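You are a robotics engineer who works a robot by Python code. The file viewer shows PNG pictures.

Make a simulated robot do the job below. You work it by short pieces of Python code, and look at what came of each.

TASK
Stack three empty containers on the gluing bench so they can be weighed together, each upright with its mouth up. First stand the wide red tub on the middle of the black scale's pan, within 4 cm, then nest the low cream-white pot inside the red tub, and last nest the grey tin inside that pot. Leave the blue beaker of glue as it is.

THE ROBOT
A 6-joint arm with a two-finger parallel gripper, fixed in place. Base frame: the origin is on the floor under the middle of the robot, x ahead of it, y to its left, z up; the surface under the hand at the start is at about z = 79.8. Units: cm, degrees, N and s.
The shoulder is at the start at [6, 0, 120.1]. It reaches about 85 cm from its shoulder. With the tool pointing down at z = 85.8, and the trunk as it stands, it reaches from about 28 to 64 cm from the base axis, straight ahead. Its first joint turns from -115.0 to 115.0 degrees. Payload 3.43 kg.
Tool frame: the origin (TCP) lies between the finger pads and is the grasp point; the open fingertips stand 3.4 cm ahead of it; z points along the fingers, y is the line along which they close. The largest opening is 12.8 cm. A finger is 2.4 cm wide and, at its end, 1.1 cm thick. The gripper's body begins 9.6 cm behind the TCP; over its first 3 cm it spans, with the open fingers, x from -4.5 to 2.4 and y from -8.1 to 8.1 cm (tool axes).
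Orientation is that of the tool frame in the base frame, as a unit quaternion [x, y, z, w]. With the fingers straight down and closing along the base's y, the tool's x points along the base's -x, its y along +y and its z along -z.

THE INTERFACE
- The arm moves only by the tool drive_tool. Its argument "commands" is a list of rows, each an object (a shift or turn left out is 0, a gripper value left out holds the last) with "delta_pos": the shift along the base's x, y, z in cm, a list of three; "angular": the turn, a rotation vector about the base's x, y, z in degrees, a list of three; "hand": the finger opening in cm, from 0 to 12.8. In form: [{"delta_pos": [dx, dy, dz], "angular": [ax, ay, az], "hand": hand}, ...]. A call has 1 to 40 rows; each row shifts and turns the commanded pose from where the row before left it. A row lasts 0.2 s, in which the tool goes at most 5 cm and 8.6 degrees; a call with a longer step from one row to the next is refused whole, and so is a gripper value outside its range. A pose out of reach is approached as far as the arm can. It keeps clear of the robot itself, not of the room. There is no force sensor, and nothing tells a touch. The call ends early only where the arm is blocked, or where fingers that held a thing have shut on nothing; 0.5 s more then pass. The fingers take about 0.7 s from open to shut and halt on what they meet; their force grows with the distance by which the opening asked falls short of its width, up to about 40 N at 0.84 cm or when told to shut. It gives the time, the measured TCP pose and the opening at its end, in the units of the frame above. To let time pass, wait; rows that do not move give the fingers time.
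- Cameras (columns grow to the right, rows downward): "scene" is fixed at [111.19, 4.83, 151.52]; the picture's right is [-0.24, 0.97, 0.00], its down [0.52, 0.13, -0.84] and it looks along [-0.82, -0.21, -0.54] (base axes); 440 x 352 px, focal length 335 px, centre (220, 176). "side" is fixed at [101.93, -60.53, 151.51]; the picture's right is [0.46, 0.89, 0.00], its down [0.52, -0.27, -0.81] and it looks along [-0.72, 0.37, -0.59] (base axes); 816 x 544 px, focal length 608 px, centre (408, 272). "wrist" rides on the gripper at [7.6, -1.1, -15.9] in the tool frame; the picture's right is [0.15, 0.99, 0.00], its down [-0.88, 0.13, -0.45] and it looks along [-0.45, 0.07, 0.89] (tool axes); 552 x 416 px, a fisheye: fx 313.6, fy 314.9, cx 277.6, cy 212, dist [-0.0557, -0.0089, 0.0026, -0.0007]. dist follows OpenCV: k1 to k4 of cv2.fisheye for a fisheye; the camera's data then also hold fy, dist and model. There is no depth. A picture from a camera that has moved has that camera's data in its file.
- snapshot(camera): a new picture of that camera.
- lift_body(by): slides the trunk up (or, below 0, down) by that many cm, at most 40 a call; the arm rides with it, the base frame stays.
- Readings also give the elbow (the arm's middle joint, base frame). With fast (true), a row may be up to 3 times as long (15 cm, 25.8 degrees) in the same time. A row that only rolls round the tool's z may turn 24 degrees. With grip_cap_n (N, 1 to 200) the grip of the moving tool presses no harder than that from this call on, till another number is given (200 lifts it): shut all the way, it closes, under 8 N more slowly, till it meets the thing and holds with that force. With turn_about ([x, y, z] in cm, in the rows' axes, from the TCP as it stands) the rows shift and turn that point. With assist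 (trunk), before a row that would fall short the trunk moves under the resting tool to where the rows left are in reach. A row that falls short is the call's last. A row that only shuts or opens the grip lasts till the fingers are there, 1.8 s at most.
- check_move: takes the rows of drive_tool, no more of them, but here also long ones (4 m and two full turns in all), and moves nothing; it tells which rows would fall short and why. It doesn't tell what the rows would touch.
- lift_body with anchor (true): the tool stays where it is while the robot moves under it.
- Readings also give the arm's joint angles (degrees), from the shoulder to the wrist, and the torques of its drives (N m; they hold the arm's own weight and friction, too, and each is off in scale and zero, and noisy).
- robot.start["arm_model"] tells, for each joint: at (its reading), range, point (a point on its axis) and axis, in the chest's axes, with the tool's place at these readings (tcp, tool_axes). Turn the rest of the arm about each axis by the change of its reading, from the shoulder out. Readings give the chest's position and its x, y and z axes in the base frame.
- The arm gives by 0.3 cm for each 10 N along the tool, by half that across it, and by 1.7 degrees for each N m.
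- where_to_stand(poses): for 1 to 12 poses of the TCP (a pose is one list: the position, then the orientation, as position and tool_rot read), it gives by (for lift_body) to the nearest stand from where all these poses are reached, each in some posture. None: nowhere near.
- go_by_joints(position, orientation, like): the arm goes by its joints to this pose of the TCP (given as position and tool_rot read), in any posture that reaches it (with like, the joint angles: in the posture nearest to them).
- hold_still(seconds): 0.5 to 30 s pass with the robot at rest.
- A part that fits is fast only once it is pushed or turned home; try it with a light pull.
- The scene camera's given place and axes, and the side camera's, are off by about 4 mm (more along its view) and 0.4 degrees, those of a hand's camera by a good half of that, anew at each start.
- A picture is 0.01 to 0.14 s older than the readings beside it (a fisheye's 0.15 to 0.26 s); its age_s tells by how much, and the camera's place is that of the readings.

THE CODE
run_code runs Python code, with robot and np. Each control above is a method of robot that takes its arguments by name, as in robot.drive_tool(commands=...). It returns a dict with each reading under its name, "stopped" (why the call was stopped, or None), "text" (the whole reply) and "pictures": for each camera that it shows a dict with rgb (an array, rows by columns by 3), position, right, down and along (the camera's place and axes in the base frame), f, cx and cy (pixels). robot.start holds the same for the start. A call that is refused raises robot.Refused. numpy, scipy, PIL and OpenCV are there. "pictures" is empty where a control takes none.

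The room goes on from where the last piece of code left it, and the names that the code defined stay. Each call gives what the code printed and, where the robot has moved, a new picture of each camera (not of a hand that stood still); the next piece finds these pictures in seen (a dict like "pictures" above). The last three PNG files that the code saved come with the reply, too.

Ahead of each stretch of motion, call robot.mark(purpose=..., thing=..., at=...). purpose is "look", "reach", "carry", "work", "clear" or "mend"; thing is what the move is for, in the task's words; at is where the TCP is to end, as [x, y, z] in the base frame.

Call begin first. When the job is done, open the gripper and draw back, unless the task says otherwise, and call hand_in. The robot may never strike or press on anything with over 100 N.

Request:
begin()

```text
The code runs in /workdir/runs/start0.
clock: 0.0
position: [36.37, -18.58, 107.75]
tool_rot: [0.001, 1.0, 0.0, 0.0]
gripper_width: 12.78
joint angles: [31.3, 11.6, 0.0, 115.8, 0.0, 52.5, -31.2]
joint torques: [0.29, -8.72, 0.79, -4.99, 0.03, -0.01, -0.01]
elbow: [14.0, -4.74, 148.46]
trunk travel left (down, up): [-88.1, 10.9]
chest position: [0.07, -0.01, 120.04]
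chest axes: [[1.0, 0.0004, 0.0], [-0.0004, 1.0, 0.0], [0.0, 0.0, 1.0]]
at 0 s; pictures: scene, wrist, side
```

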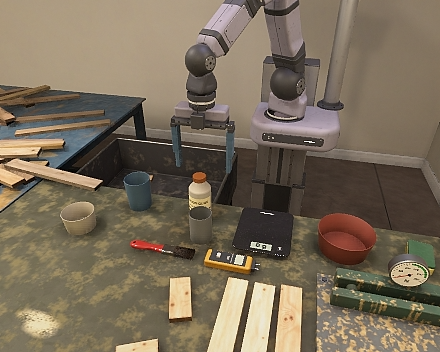

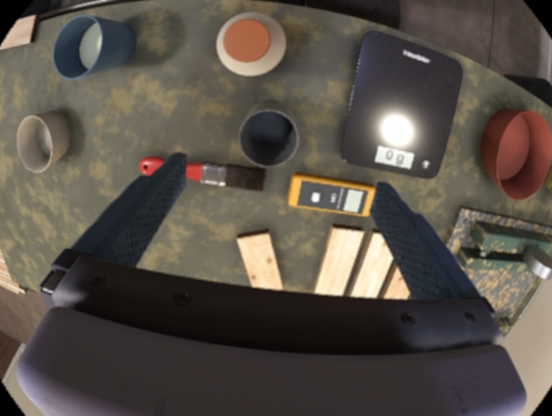

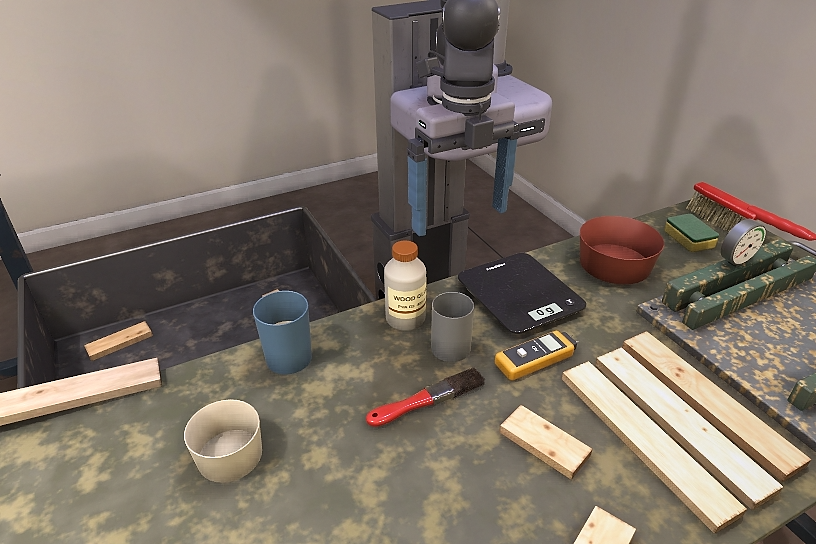

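```python
from PIL import Image
import cv2, json
S=robot.start
print({k:v for k,v in S.items() if k not in('pictures',)})
for k,p in S['pictures'].items():
    print(k,{a:b for a,b in p.items() if a!='rgb'})
    Image.fromarray(p['rgb']).save(f'/workdir/runs/start0/s_{k}.png')
def crop(p,box,s,name):
    im=Image.fromarray(p['rgb']).crop(box); im=im.resize((im.width*s,im.height*s),Image.BICUBIC); im.save(name)
P=S['pictures']
crop(P['side'],(420,190,700,390),5,'a.png')
crop(P['scene'],(170,160,400,300),6,'b.png')
crop(P['wrist'],(0,0,552,416),3,'c.png')
```

```text
{'stopped': None, 'text': 'clock: 0.0\nposition: [36.37, -18.58, 107.75]\ntool_rot: [0.001, 1.0, 0.0, 0.0]\ngripper_width: 12.78\njoint angles: [31.3, 11.6, 0.0, 115.8, 0.0, 52.5, -31.2]\njoint torques: [0.29, -8.72, 0.79, -4.99, 0.03, -0.01, -0.01]\nelbow: [14.0, -4.74, 148.46]\ntrunk travel left (down, up): [-88.1, 10.9]\nchest position: [0.07, -0.01, 120.04]\nchest axes: [[1.0, 0.0004, 0.0], [-0.0004, 1.0, 0.0], [0.0, 0.0, 1.0]]', 'clock': 0.0, 'position': [36.37, -18.58, 107.75], 'tool_rot': [0.001, 1.0, 0.0, 0.0], 'gripper_width': 12.78, 'joint angles': [31.3, 11.6, 0.0, 115.8, 0.0, 52.5, -31.2], 'joint torques': [0.29, -8.72, 0.79, -4.99, 0.03, -0.01, -0.01], 'elbow': [14.0, -4.74, 148.46], 'trunk travel left (down, up)': [-88.1, 10.9], 'chest position': [0.07, -0.01, 120.04], 'chest axes': [[1.0, 0.0004, 0.0], [-0.0004, 1.0, 0.0], [0.0, 0.0, 1.0]], 'arm_model': {'at': [31.29, 11.64, 0.0, 115.82, 0.01, 52.48, -31.21], 'range': [[-112.0, 112.0], [-18.0, 155.0], [0.0, 0.0], [2.0, 147.0], [-164.0, 164.0], [-115.0, 115.0], [-172.0, 172.0]], 'point': [[6.0, 0.0, -10.0], [6.0, 0.0, 0.0], [7.54, -0.93, 8.73], [14.05, -4.89, 28.38], [22.45, -10.0, 25.26], [36.42, -18.49, 12.73], [36.43, -18.49, 5.73]], 'axis':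 [[0.0, 0.0, -1.0], [0.5194, 0.8545, 0.0], [0.0, 0.0, 0.0], [0.5194, 0.8545, 0.0], [0.6783, -0.4122, -0.6083], [0.5195, 0.8545, 0.0001], [0.0009, -0.0004, -1.0]], 'slides': [False, False, False, False, False, False, False], 'tcp': [36.44, -18.5, -12.37], 'tool_axes': [[-1.0, 0.0015, -0.0009], [0.0015, 1.0, -0.0004], [0.0009, -0.0004, -1.0]]}}
scene {'position': array([111.19,   4.83, 151.52]), 'right': array([-0.2449,  0.9695,  0.    ]), 'down': array([ 0.5202,  0.1314, -0.8439]), 'along': array([-0.8182, -0.2067, -0.5366]), 'f': 334.6, 'cx': 220.0, 'cy': 176.0, 'age_s': 0.116}
wrist {'position': array([ 28.95, -19.57, 123.76]), 'right': array([-1.459e-01,  9.893e-01, -5.000e-04]), 'down': array([0.8797, 0.1299, 0.4576]), 'along': array([ 0.4527,  0.0663, -0.8892]), 'f': 313.6, 'cx': 277.6, 'cy': 212.0, 'fy': 314.9, 'dist': array([-0.0557, -0.0089,  0.0026, -0.0007]), 'model': 'fisheye', 'age_s': 0.181}
side {'position': array([101.93, -60.53, 151.51]), 'right': array([0.4574, 0.8892, 0.    ]), 'down': array([ 0.5249, -0.27  , -0.8072]), 'along': array([-0.7178,  0.3693, -0.5902]), 'f': 607.8, 'cx': 408.0, 'cy': 272.0, 'age_s': 0.066}
at 0 s; pictures: a.png, b.png, c.png
```

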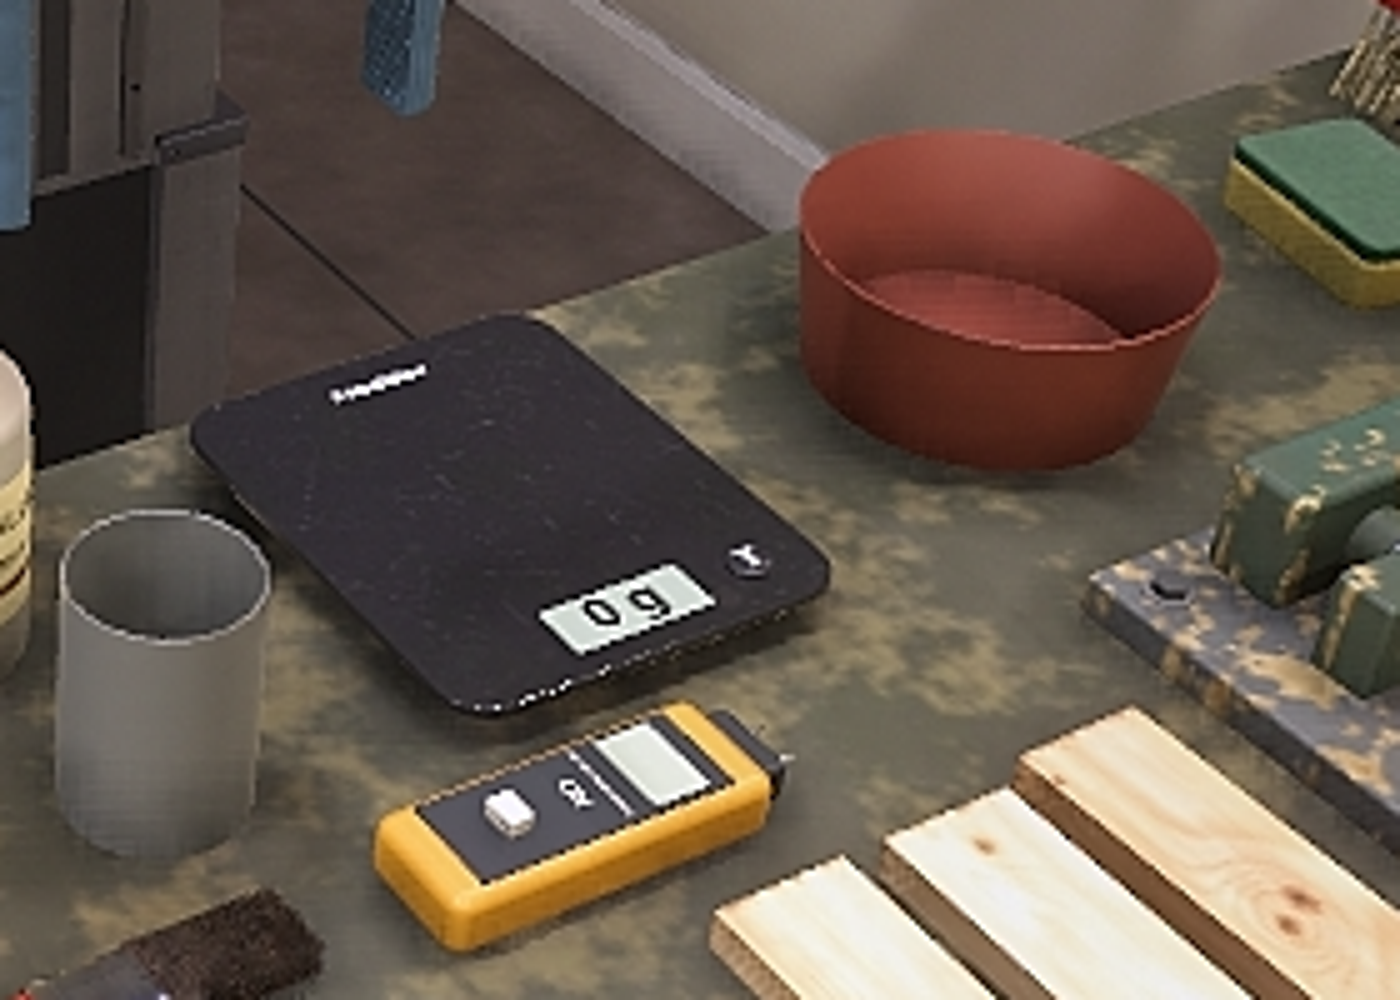

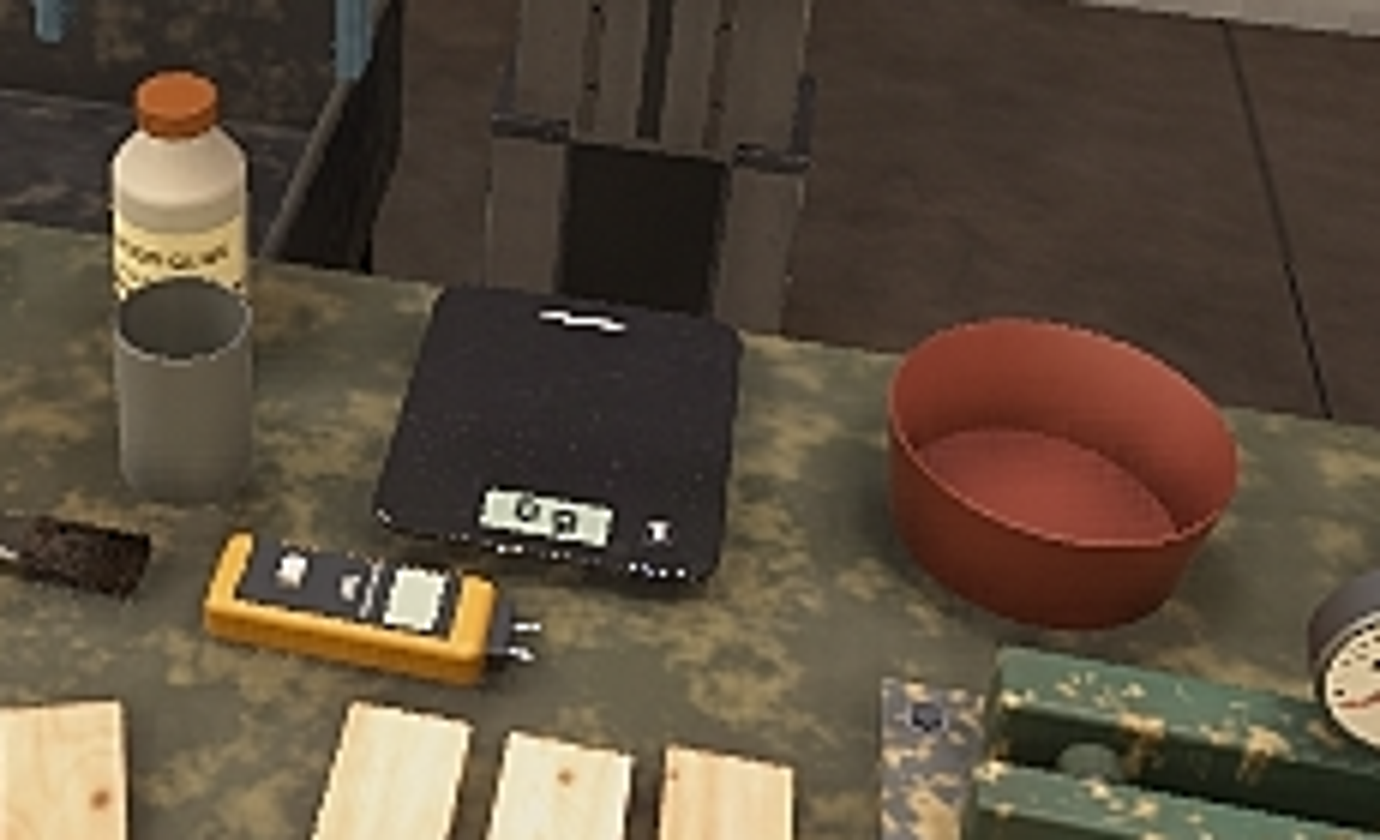

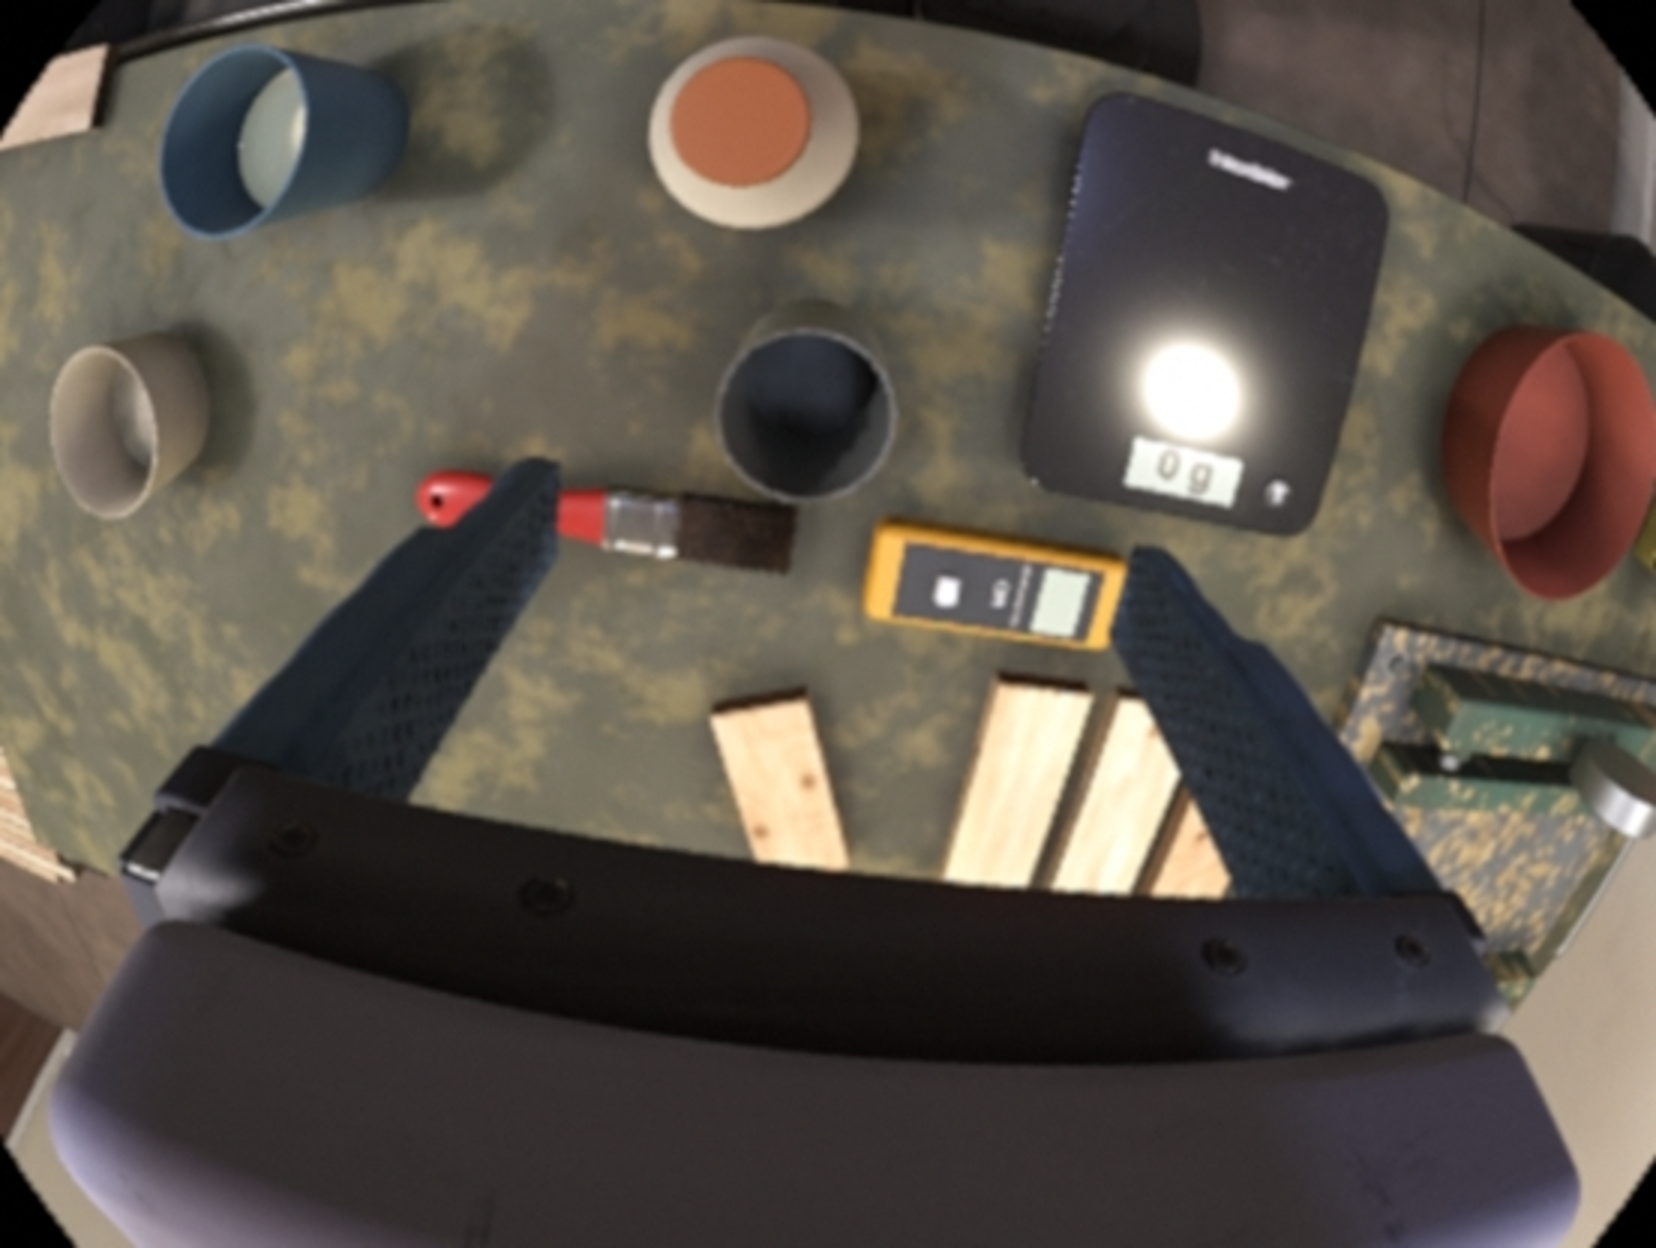

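```python
def proj(p,X):
    X=np.atleast_2d(X).astype(float)-np.array(p['position'])
    x=X@np.array(p['right']);y=X@np.array(p['down']);z=X@np.array(p['along'])
    if p.get('model')=='fisheye':
        r=np.hypot(x,y);th=np.arctan2(r,z);k=p['dist']
        td=th*(1+k[0]*th**2+k[1]*th**4+k[2]*th**6+k[3]*th**8)
        return np.stack([p['cx']+p['f']*td*x/np.maximum(r,1e-9),p['cy']+p['fy']*td*y/np.maximum(r,1e-9)],1)
    return np.stack([p['cx']+p['f']*x/z,p['cy']+p['f']*y/z],1)
def ray(p,uv):
    u,v=uv
    if p.get('model')=='fisheye':
        a=(u-p['cx'])/p['f'];b=(v-p['cy'])/p['fy'];td=np.hypot(a,b);th=td;k=p['dist']
        for i in range(30): th=td/(1+k[0]*th**2+k[1]*th**4+k[2]*th**6+k[3]*th**8)
        d=np.array([np.sin(th)*a/td,np.sin(th)*b/td,np.cos(th)])
    else: d=np.array([(u-p['cx'])/p['f'],(v-p['cy'])/p['f'],1])
    d=d[0]*np.array(p['right'])+d[1]*np.array(p['down'])+d[2]*np.array(p['along'])
    return np.array(p['position'],float),d/np.linalg.norm(d)
def onz(p,uv,z):
    o,d=ray(p,uv);return o+d*(z-o[2])/d[2]
def tri(obs):
    A=np.zeros((3,3));b=np.zeros(3);R=[ray(p,uv) for p,uv in obs]
    for o,d in R:
        M=np.eye(3)-np.outer(d,d);A+=M;b+=M@o
    X=np.linalg.solve(A,b)
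    return X,[np.linalg.norm(np.cross(X-o,d)) for o,d in R]
crop(P['side'],(160,380,290,500),9,'a.png')
crop(P['scene'],(40,160,240,260),7,'b.png')
crop(P['side'],(370,230,500,380),8,'c.png')
np.set_printoptions(precision=2,suppress=True)
# tare button, meter button, logo
print(tri([(P['side'],(420+746/5,190+556/5)),(P['scene'],(170+658/6,160+530/6)),(P['wrist'],(1277/3,492/3))]))
print(tri([(P['side'],(420+508/5,190+810/5)),(P['scene'],(170+292/6,160+567/6)),(P['wrist'],(946/3,591/3))]))
print(tri([(P['side'],(420+378/5,190+383/5)),(P['scene'],(170+583/6,160+321/6)),(P['wrist'],(1250/3,170/3))]))
print(tri([(P['side'],(420+628/5,190+609/5)),(P['scene'],(170+546/6,160+517/6)),(P['wrist'],(1184/3,472/3))]))
```

```text
(array([38.88,  4.54, 82.21]), [np.float64(0.20123540806397203), np.float64(0.23581864225473217), np.float64(0.1812184712081781)])
(array([ 46.58, -11.65,  83.22]), [np.float64(0.1846085219111298), np.float64(0.2291572269231009), np.float64(0.1671652034766369)])
(array([23.49, -0.99, 81.98]), [np.float64(0.14705673396930835), np.float64(0.3029656606763436), np.float64(0.28161521253208954)])
(array([39.02, -0.82, 81.88]), [np.float64(0.2041821161065305), np.float64(0.23897544221279238), np.float64(0.18324661464743072)])
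at 0 s; pictures: a.png, b.png, c.png
```

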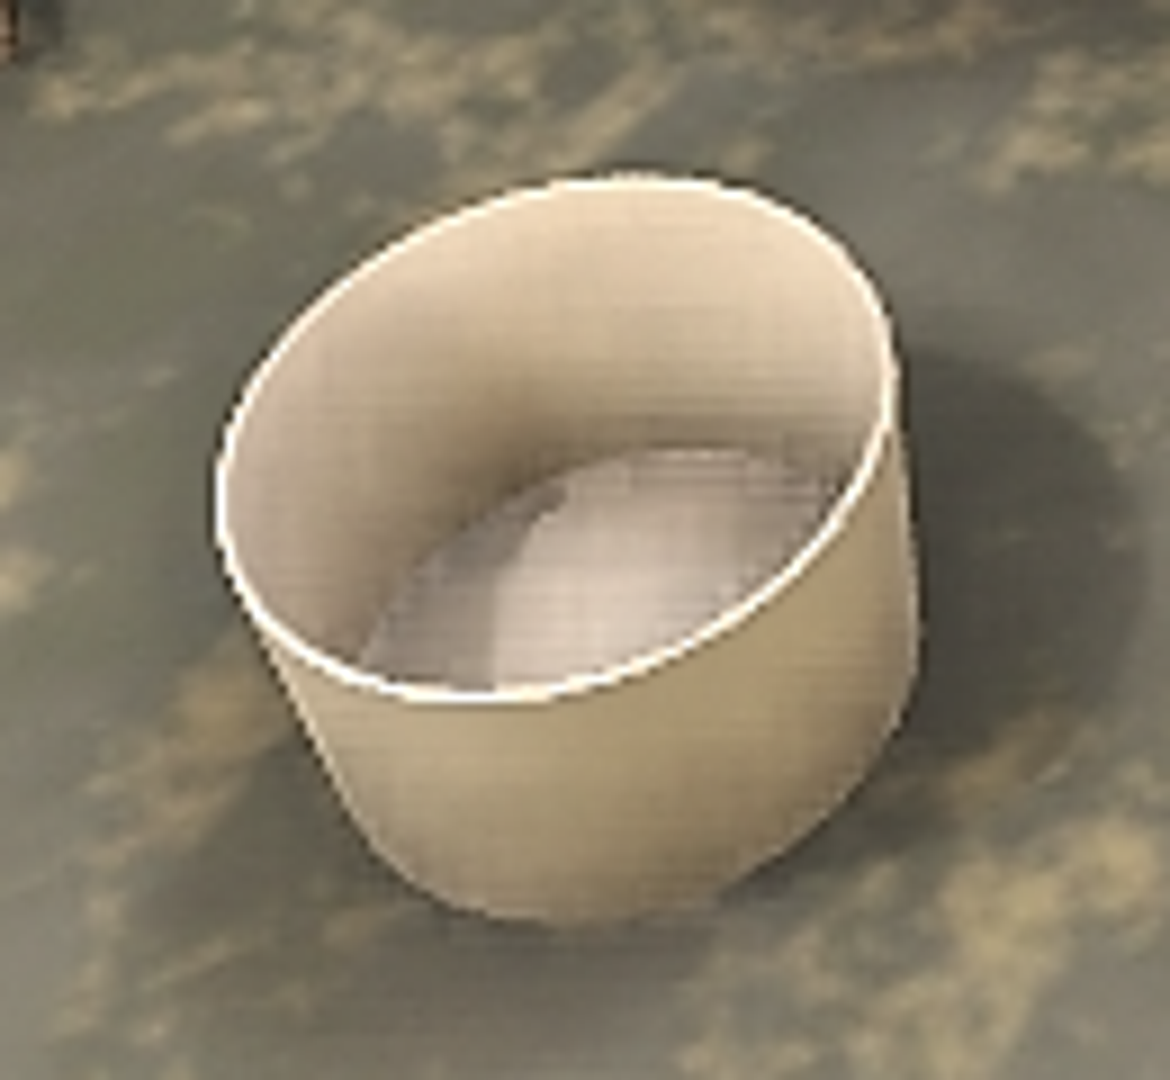

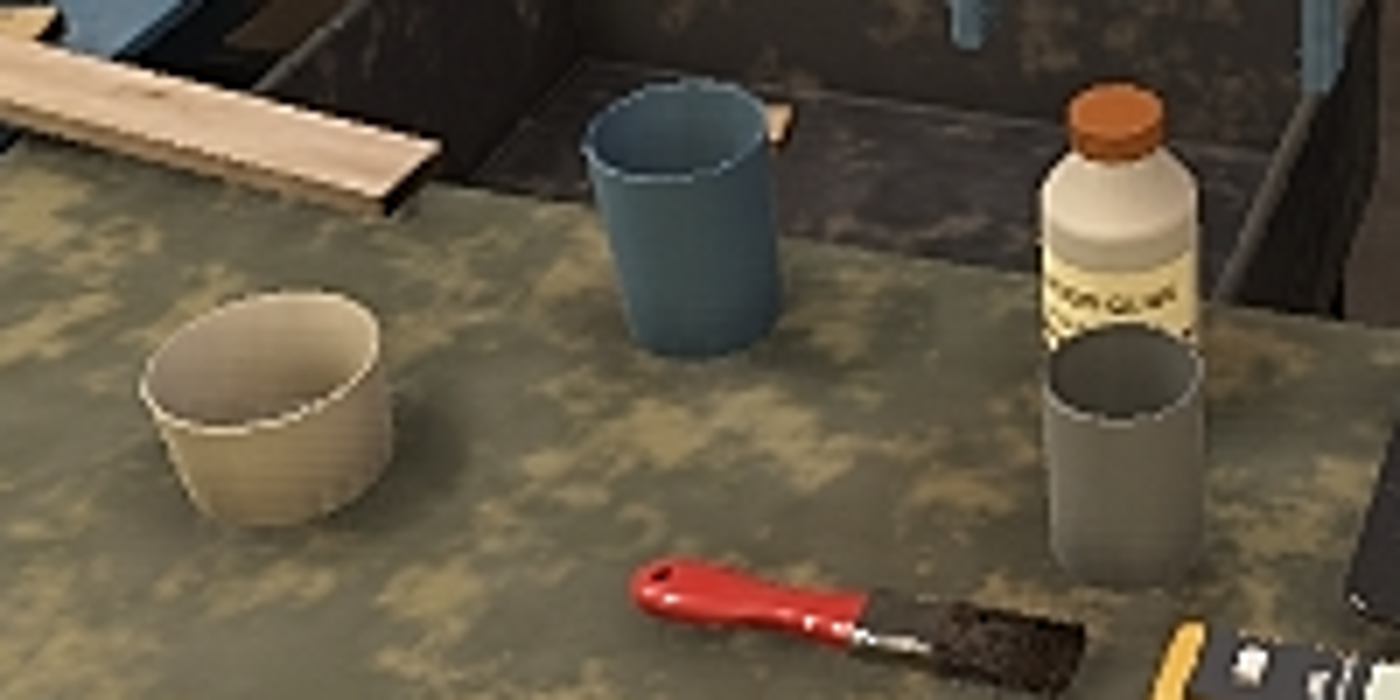

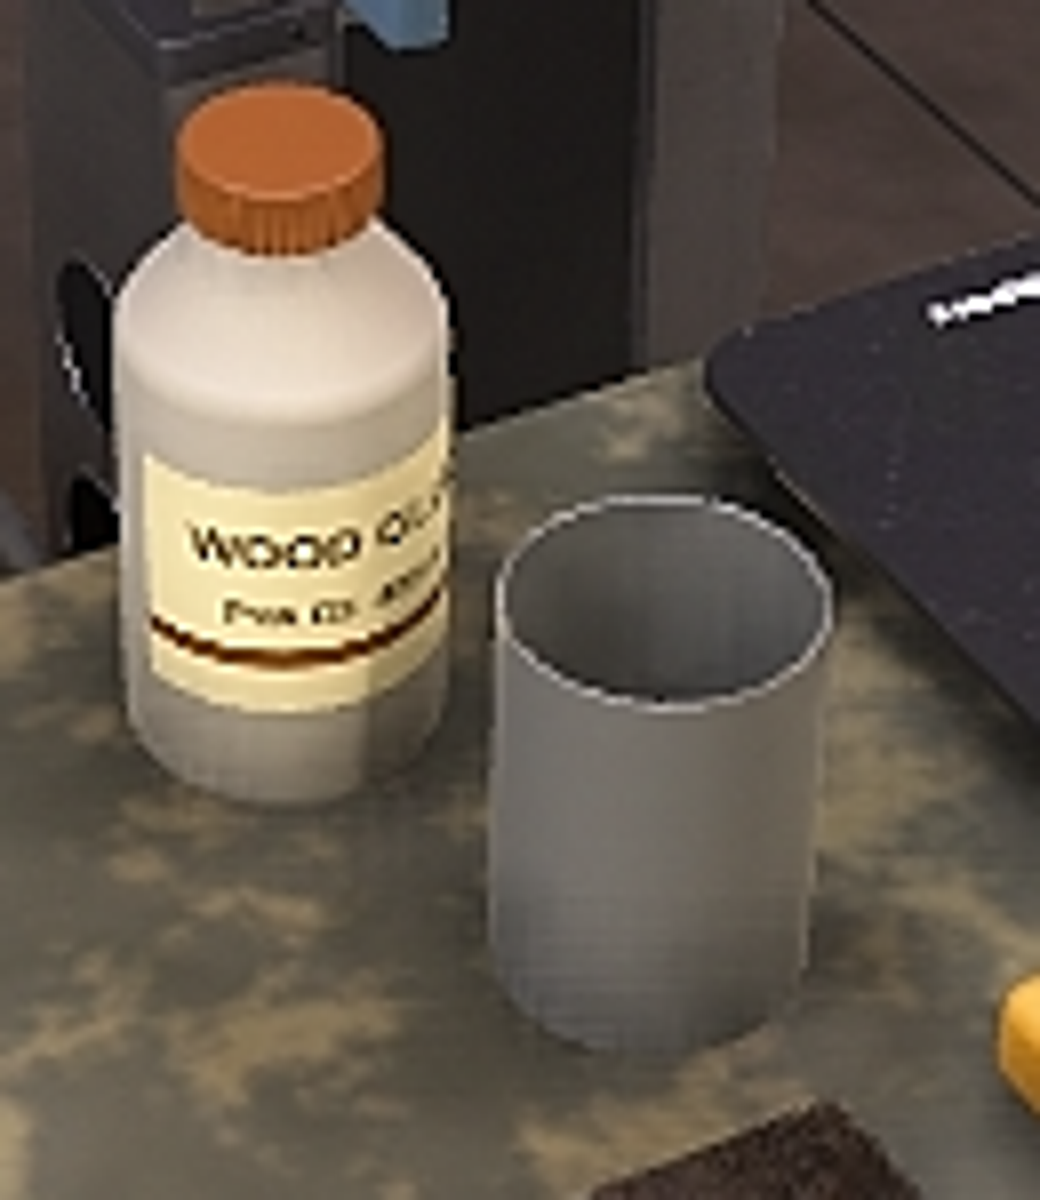

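```python
from scipy.optimize import least_squares
def pts(l,ox,oy,s): return np.array(l,float)/s+[ox,oy]
rims={
'pot':{'side':pts([(220,500),(250,390),(330,297),(450,222),(560,189),(640,183),(740,194),(830,247),(880,320),(890,390),(860,485),(790,572),(700,636),(600,679),(490,697),(380,686),(290,643),(240,580)],160,380,9),
 'scene':pts([(143,388),(165,348),(230,308),(300,292),(355,302),(380,335),(360,375),(300,412),(225,430),(165,418)],40,160,7),
 'wrist':pts([(52,410),(65,367),(100,347),(135,372),(157,430),(150,490),(112,516),(75,490),(57,450)],0,0,3)},
'tin':{'side':pts([(500,603),(520,550),(580,510),(660,496),(740,508),(805,550),(830,605),(805,660),(740,698),(665,709),(585,695),(522,655)],370,230,8),
 'scene':pts([(1047,375),(1070,340),(1128,324),(1180,338),(1202,368),(1180,403),(1122,421),(1068,408)],40,160,7),
 'wrist':pts([(719,412),(745,353),(805,330),(868,355),(894,415),(868,476),(806,500),(745,474)],0,0,3)},
'tub':{'side':pts([(800,210),(825,165),(880,138),(950,130),(1040,141),(1130,174),(1195,220),(1220,270),(1195,315),(1130,342),(1050,348),(960,333),(870,295),(820,252)],420,190,5),
 'scene':pts([(889,400),(910,352),(960,325),(1020,319),(1100,337),(1180,380),(1225,425),(1238,470),(1215,520),(1160,544),(1100,546),(1020,525),(940,478),(900,435)],170,160,6),
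 'wrist':pts([(1488,480),(1500,410),(1530,355),(1575,333),(1620,345),(1650,385),(1640,530),(1600,582),(1555,599),(1515,580),(1495,535)],0,0,3)}}
def ell(q,t): 
    cx,cy,z,a,b,ph=q
    return np.stack([cx+a*np.cos(t)*np.cos(ph)-b*np.sin(t)*np.sin(ph),cy+a*np.cos(t)*np.sin(ph)+b*np.sin(t)*np.cos(ph),z+0*t],1)
def fit(obs,q0,circ=False):
    def res(q):
        r=[]
        cx,cy,z,a,b,ph=q
        if circ:b=a;ph=0
        for p,uv in obs:
            for w in uv:
                X=onz(p,w,z)[:2]-[cx,cy]
                x=X[0]*np.cos(ph)+X[1]*np.sin(ph);y=-X[0]*np.sin(ph)+X[1]*np.cos(ph)
                r.append((np.hypot(x/a,y/b)-1)*np.hypot(x,y)/np.hypot(x/a,y/b))
        return r
    o=least_squares(res,q0);return o.x,np.sqrt(np.mean(o.fun**2))
Q={}
for n,z in(('pot',86),('tin',89),('tub',86)):
    c=onz(P['side'],rims[n]['side'].mean(0),z)
    obs=[(P[k],v) for k,v in rims[n].items()]
    Q[n],e=fit(obs,[*c,5,4.5,0.1]);print(n,Q[n],np.degrees(Q[n][5]),e,fit(obs,[*c,5,5,0],True))
    for k,v in rims[n].items():
        X=np.array([onz(P[k],w,Q[n][2])[:2] for w in v],np.float32);print('  ',k,cv2.fitEllipse(X))
```

```text
pot [ 42.04 -58.35  85.79   4.92   4.87   0.35] 20.060226243354926 0.24264431914964893 (array([ 42.04, -58.35,  85.79,   4.89,   5.  ,   0.  ]), np.float64(0.24333602509151314))
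   side ((42.2443733215332, -58.2020263671875), (9.712848663330078, 9.801192283630371), 0.4599045217037201)
   scene ((41.89119338989258, -58.77571105957031), (9.492955207824707, 10.089607238769531), 63.15556716918945)
   wrist ((41.7978401184082, -58.185569763183594), (9.521356582641602, 10.079850196838379), 133.78965759277344)
tin [ 37.62 -19.43  89.41   3.28   3.34   0.56] 31.839910298069594 0.14051308084181977 (array([ 37.62, -19.43,  89.41,   3.31,   5.  ,   0.  ]), np.float64(0.14213919046864174))
   side ((37.72677230834961, -19.332393646240234), (6.5432233810424805, 6.865677356719971), 29.807754516601562)
   scene ((37.604286193847656, -19.66097640991211), (6.431395530700684, 6.507495403289795), 47.5250244140625)
   wrist ((37.48088455200195, -19.331642150878906), (6.545398712158203, 6.664386749267578), 123.20032501220703)
tub [31.75 22.52 86.68  8.03  7.82 13.37] 766.2004758775753 0.21597528337875152 (array([31.74, 22.53, 86.67,  7.92,  5.  ,  0.  ]), np.float64(0.22794587214807804))
   side ((31.803997039794922, 22.641429901123047), (15.466756820678711, 15.833169937133789), 102.58072662353516)
   scene ((31.863815307617188, 22.317230224609375), (15.464777946472168, 16.17144203186035), 134.18052673339844)
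   wrist ((31.501922607421875, 22.749174118041992), (15.782647132873535, 16.716222763061523), 177.2593231201172)
at 0 s; pictures: none, as the robot has not moved
```

```python
bots={'tub':{'side':pts([(803,370),(830,408),(880,440),(950,463),(1020,471),(1080,464),(1125,445)],420,190,5),
 'scene':pts([(895,530),(925,572),(980,608),(1040,627),(1090,629),(1135,619),(1165,597)],170,160,6),
 'wrist':pts([(1444,450),(1452,400),(1475,355),(1450,505)],0,0,3)},
 'pot':{'side':pts([(375,845),(430,892),(500,918),(580,926),(680,912),(770,865),(850,795),(905,715),(920,650)],160,380,9),
 'scene':pts([(200,505),(235,523),(280,526),(330,508),(375,477),(392,440)],40,160,7),
 'wrist':pts([(208,400),(198,355),(203,440)],0,0,3)},
 'tin':{'side':pts([(492,965),(520,1012),(580,1046),(650,1056),(720,1043),(780,1005),(806,960)],370,230,8),
 'scene':pts([(1053,555),(1080,580),(1125,588),(1170,578),(1200,550)],40,160,7)}}
for n in bots:
    for k,v in bots[n].items():
        X=np.array([onz(P[k],w,Q[n][2])[:2] for w in rims[n][k]],np.float32);c=np.array(cv2.fitEllipse(X)[0])
        print(n,k,np.array([np.linalg.norm(onz(P[k],w,79.8)[:2]-c) for w in v]))
# inner floor edge of tub
for k,v in {'side':pts([(865,283),(900,273),(950,270),(1020,282),(1080,308),(1120,335)],420,190,5),'scene':pts([(925,445),(960,430),(1010,427),(1080,446),(1140,485),(1178,530)],170,160,6),'wrist':pts([(1570,345),(1587,400),(1585,450),(1565,505),(1530,538)],0,0,3)}.items():
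    X=np.array([onz(P[k],w,Q['tub'][2])[:2] for w in rims['tub'][k]],np.float32);c=np.array(cv2.fitEllipse(X)[0])
    print('in',k,np.array([np.linalg.norm(onz(P[k],w,80.1)[:2]-c) for w in v]))
for w in pts([(1088,115),(1055,290),(1022,465),(1045,492),(1170,516),(1290,536),(1320,510),(1358,370),(1388,215),(1370,180),(1250,133),(1125,92)],0,0,3): print(onz(P['wrist'],w,81.9))
print()
for w in pts([(195,440),(320,570),(450,698),(510,706),(660,655),(815,595),(825,558),(690,440),(550,325),(490,314),(350,360),(210,408)],420,190,5): print(onz(P['side'],w,81.9))
print('cap',tri([(P['side'],(370+280/8,230+140/8)),(P['scene'],(40+1116/7,160+110/7)),(P['wrist'],(740/3,121/3))]))
im=P['wrist']['rgb'][95:175,230:310].astype(float);im=(255*(im/255)**0.5).astype(np.uint8);Image.fromarray(im).resize((800,800),Image.BICUBIC).save('a.png')
crop(P['side'],(380,80,560,250),6,'b.png')
crop(P['scene'],(155,80,255,190),9,'c.png')
```

```text
tub side [6.76 6.63 6.46 6.32 6.35 6.45 6.66]
tub scene [6.82 6.71 6.59 6.56 6.53 6.61 6.69]
tub wrist [6.46 6.28 6.28 7.09]
pot side [4.39 4.42 4.45 4.51 4.62 4.55 4.51 4.56 4.53]
pot scene [4.39 4.38 4.52 4.27 4.29 4.35]
pot wrist [4.23 4.55 4.27]
tin side [3.3  3.33 3.28 3.21 3.16 3.23 3.43]
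tin scene [3.49 3.2  2.91 2.93 3.12]
in side [6.95 7.21 7.42 7.44 7.24 7.19]
in scene [6.98 7.19 7.28 7.12 6.91 7.06]
in wrist [7.36 7.14 7.15 7.41 7.41]
[23.   -9.03 81.9 ]
[31.56 -9.1  81.9 ]
[40.05 -8.96 81.9 ]
[41.17 -7.56 81.9 ]
[41.22 -0.86 81.9 ]
[40.95  6.4  81.9 ]
[39.19  7.78 81.9 ]
[31.36  7.77 81.9 ]
[22.79  7.65 81.9 ]
[21.36  6.17 81.9 ]
[21.42 -1.03 81.9 ]
[21.38 -7.49 81.9 ]

[23.47 -9.18 81.9 ]
[32.29 -9.23 81.9 ]
[40.19 -9.06 81.9 ]
[41.47 -7.47 81.9 ]
[41.69 -1.23 81.9 ]
[41.6   5.76 81.9 ]
[40.11  7.49 81.9 ]
[32.14  7.67 81.9 ]
[23.36  7.57 81.9 ]
[21.61  5.88 81.9 ]
[21.73 -0.96 81.9 ]
[21.95 -7.59 81.9 ]
cap (array([ 27.17, -22.77,  95.42]), [np.float64(0.15877091178815078), np.float64(0.2615329613581782), np.float64(0.2018668521895277)])
at 0 s; pictures: a.png, b.png, c.png
```

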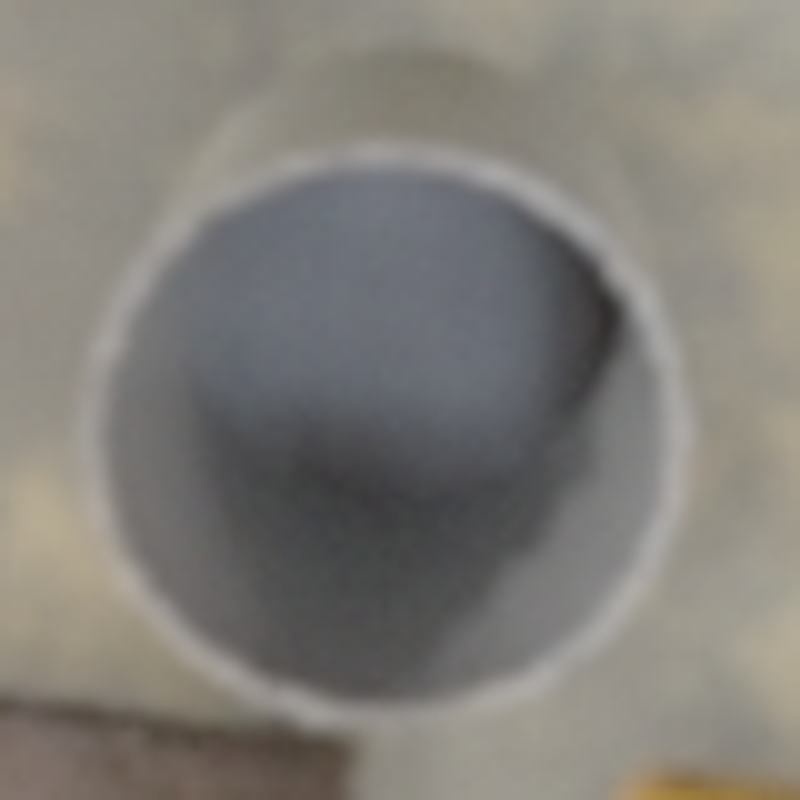

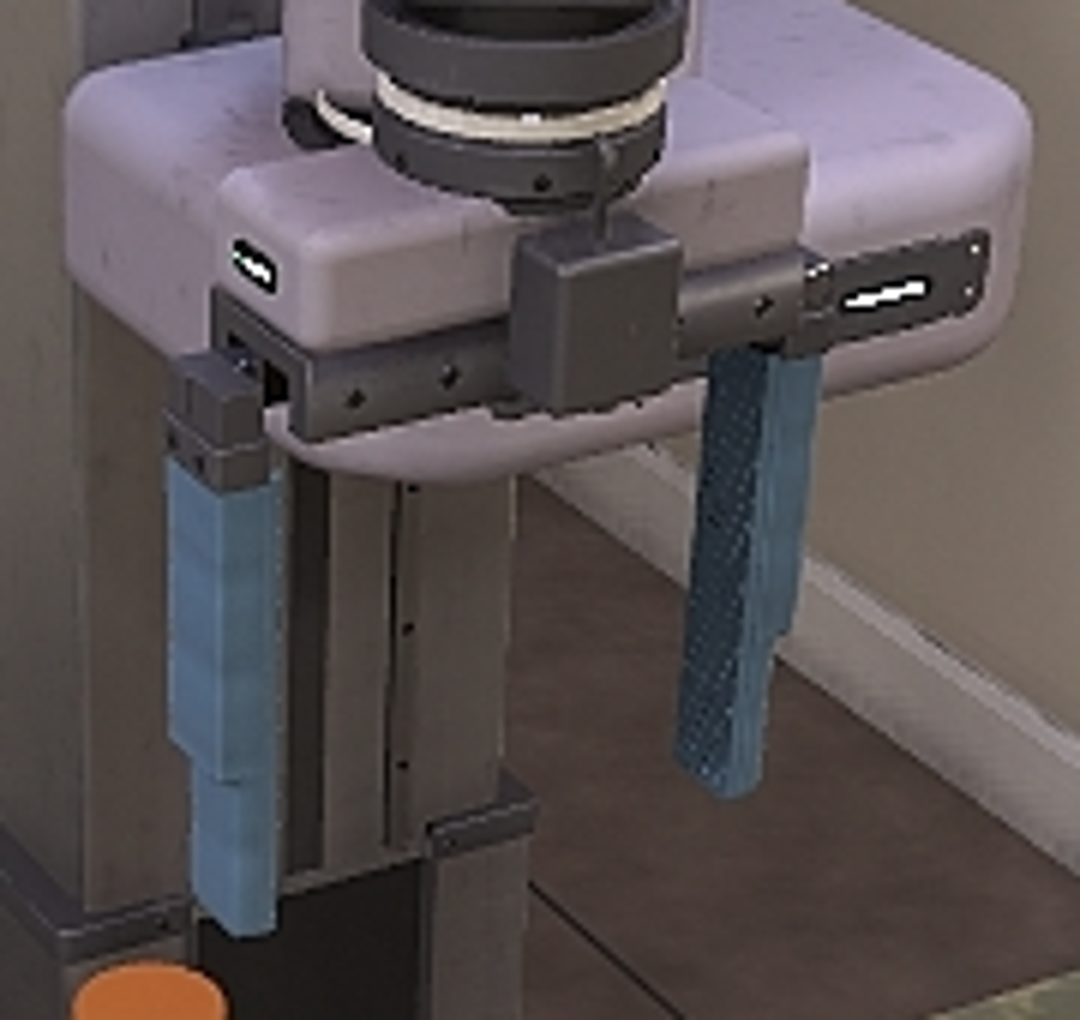

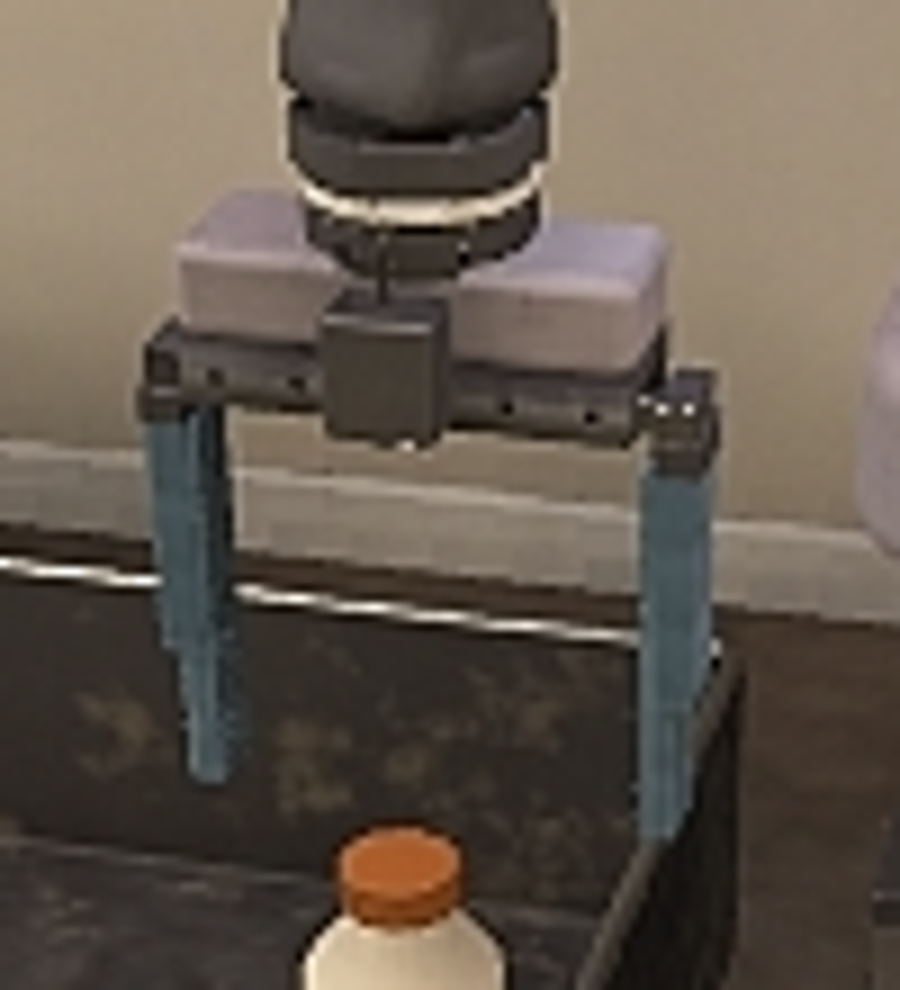

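```python
from scipy.spatial.transform import Rotation as Rot, Slerp
RES=0.1
xs=np.arange(15,85,RES);ys=np.arange(-85,40,RES)
def ortho(p,z=79.8):
    X,Y=np.meshgrid(xs,ys,indexing='ij');uv=proj(p,np.stack([X.ravel(),Y.ravel(),0*X.ravel()+z],1)).reshape(*X.shape,2).astype(np.float32)-0.5
    return cv2.remap(p['rgb'],uv[...,0],uv[...,1],cv2.INTER_CUBIC)
O={k:ortho(P[k]) for k in P}
for k,n in zip(('side','scene','wrist'),'abc'): Image.fromarray(O[k]).save(n+'.png')
def feat(o):
    g=o.astype(np.float32);g=np.log(g[...,0]+g[...,1]+10);return cv2.GaussianBlur(g,(0,0),2.5)-cv2.GaussianBlur(g,(0,0),15)
F={k:feat(O[k]) for k in O}
def match(A,B,x,y,h=28,s=14):
    i=int(round((x-xs[0])/RES));j=int(round((y-ys[0])/RES))
    r=cv2.matchTemplate(B[i-h-s:i+h+s+1,j-h-s:j+h+s+1],A[i-h:i+h+1,j-h:j+h+1],cv2.TM_CCOEFF_NORMED)
    a,b=np.unravel_index(r.argmax(),r.shape)
    if not(0<a<2*s and 0<b<2*s):return 0,np.zeros(2)
    da=.5*(r[a-1,b]-r[a+1,b])/(r[a-1,b]-2*r[a,b]+r[a+1,b]);db=.5*(r[a,b-1]-r[a,b+1])/(r[a,b-1]-2*r[a,b]+r[a,b+1])
    return r.max(),np.array([a-s+da,b-s+db])*RES
TP=[]
for x,y in [(38,-33),(35,-36),(40,-41),(41,-47),(36,-28),(30,-33),(50,-45),(55,-38),(55,-52),(62,-45),(60,-30),(57,-14),(63,-12),(46,7),(40,12),(33,12),(27,11),(48,4),(52,-60),(68,-35),(70,-50),(60,-60),(52,-24),(44,-36),(70,-28)]:
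    a=match(F['side'],F['scene'],x,y);b=match(F['side'],F['wrist'],x,y);print(x,y,round(float(a[0]),2),a[1],round(float(b[0]),2),b[1])
    o={'side':proj(P['side'],[x,y,79.8])[0]}
    if a[0]>.85:o['scene']=proj(P['scene'],[x+a[1][0],y+a[1][1],79.8])[0]
    if b[0]>.85:o['wrist']=proj(P['wrist'],[x+b[1][0],y+b[1][1],79.8])[0]
    if len(o)>1:TP.append(((x,y),o))
```

```text
38 -33 0.99 [-0.26 -0.57] 0.97 [-0.27 -0.17]
35 -36 0.99 [-0.28 -0.57] 0.96 [-0.28 -0.14]
40 -41 0.98 [-0.26 -0.59] 0.94 [-0.31 -0.16]
41 -47 0.98 [-0.29 -0.6 ] 0.88 [-0.32 -0.15]
36 -28 0.96 [-0.23 -0.63] 0.97 [-0.22 -0.15]
30 -33 0.94 [-0.29 -0.57] 0.92 [-0.26 -0.11]
50 -45 0.99 [-0.22 -0.61] 0.33 [-0.38 -0.2 ]
55 -38 1.0 [-0.18 -0.62] 0.0 [0. 0.]
55 -52 0.57 [-0.47 -0.23] 0.0 [0. 0.]
62 -45 0.0 [0. 0.] 0.0 [0. 0.]
60 -30 0.99 [-0.13 -0.63] 0.98 [-0.17 -0.23]
57 -14 0.0 [0. 0.] 0.0 [0. 0.]
63 -12 0.0 [0. 0.] 0.0 [0. 0.]
46 7 0.99 [-0.07 -0.66] 0.0 [0. 0.]
40 12 0.59 [-0.07 -0.76] 0.69 [ 0.15 -0.27]
33 12 0.47 [-0.08 -0.67] 0.95 [ 0.01 -0.48]
27 11 0.0 [0. 0.] 0.94 [ 0.18 -0.49]
48 4 0.8 [-0.27 -0.89] 0.0 [0. 0.]
52 -60 0.0 [0. 0.] 0.0 [0. 0.]
68 -35 0.0 [0. 0.] 0.0 [0. 0.]
70 -50 0.0 [0. 0.] 0.0 [0. 0.]
60 -60 0.0 [0. 0.] 0.0 [0. 0.]
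52 -24 0.9 [-0.2  -0.63] 0.85 [-0.11 -0.24]
44 -36 0.0 [0. 0.] 0.0 [0. 0.]
70 -28 0.21 [-0.59 -1.13] 0.0 [0. 0.]
at 0 s; pictures: a.png, b.png, c.png
```

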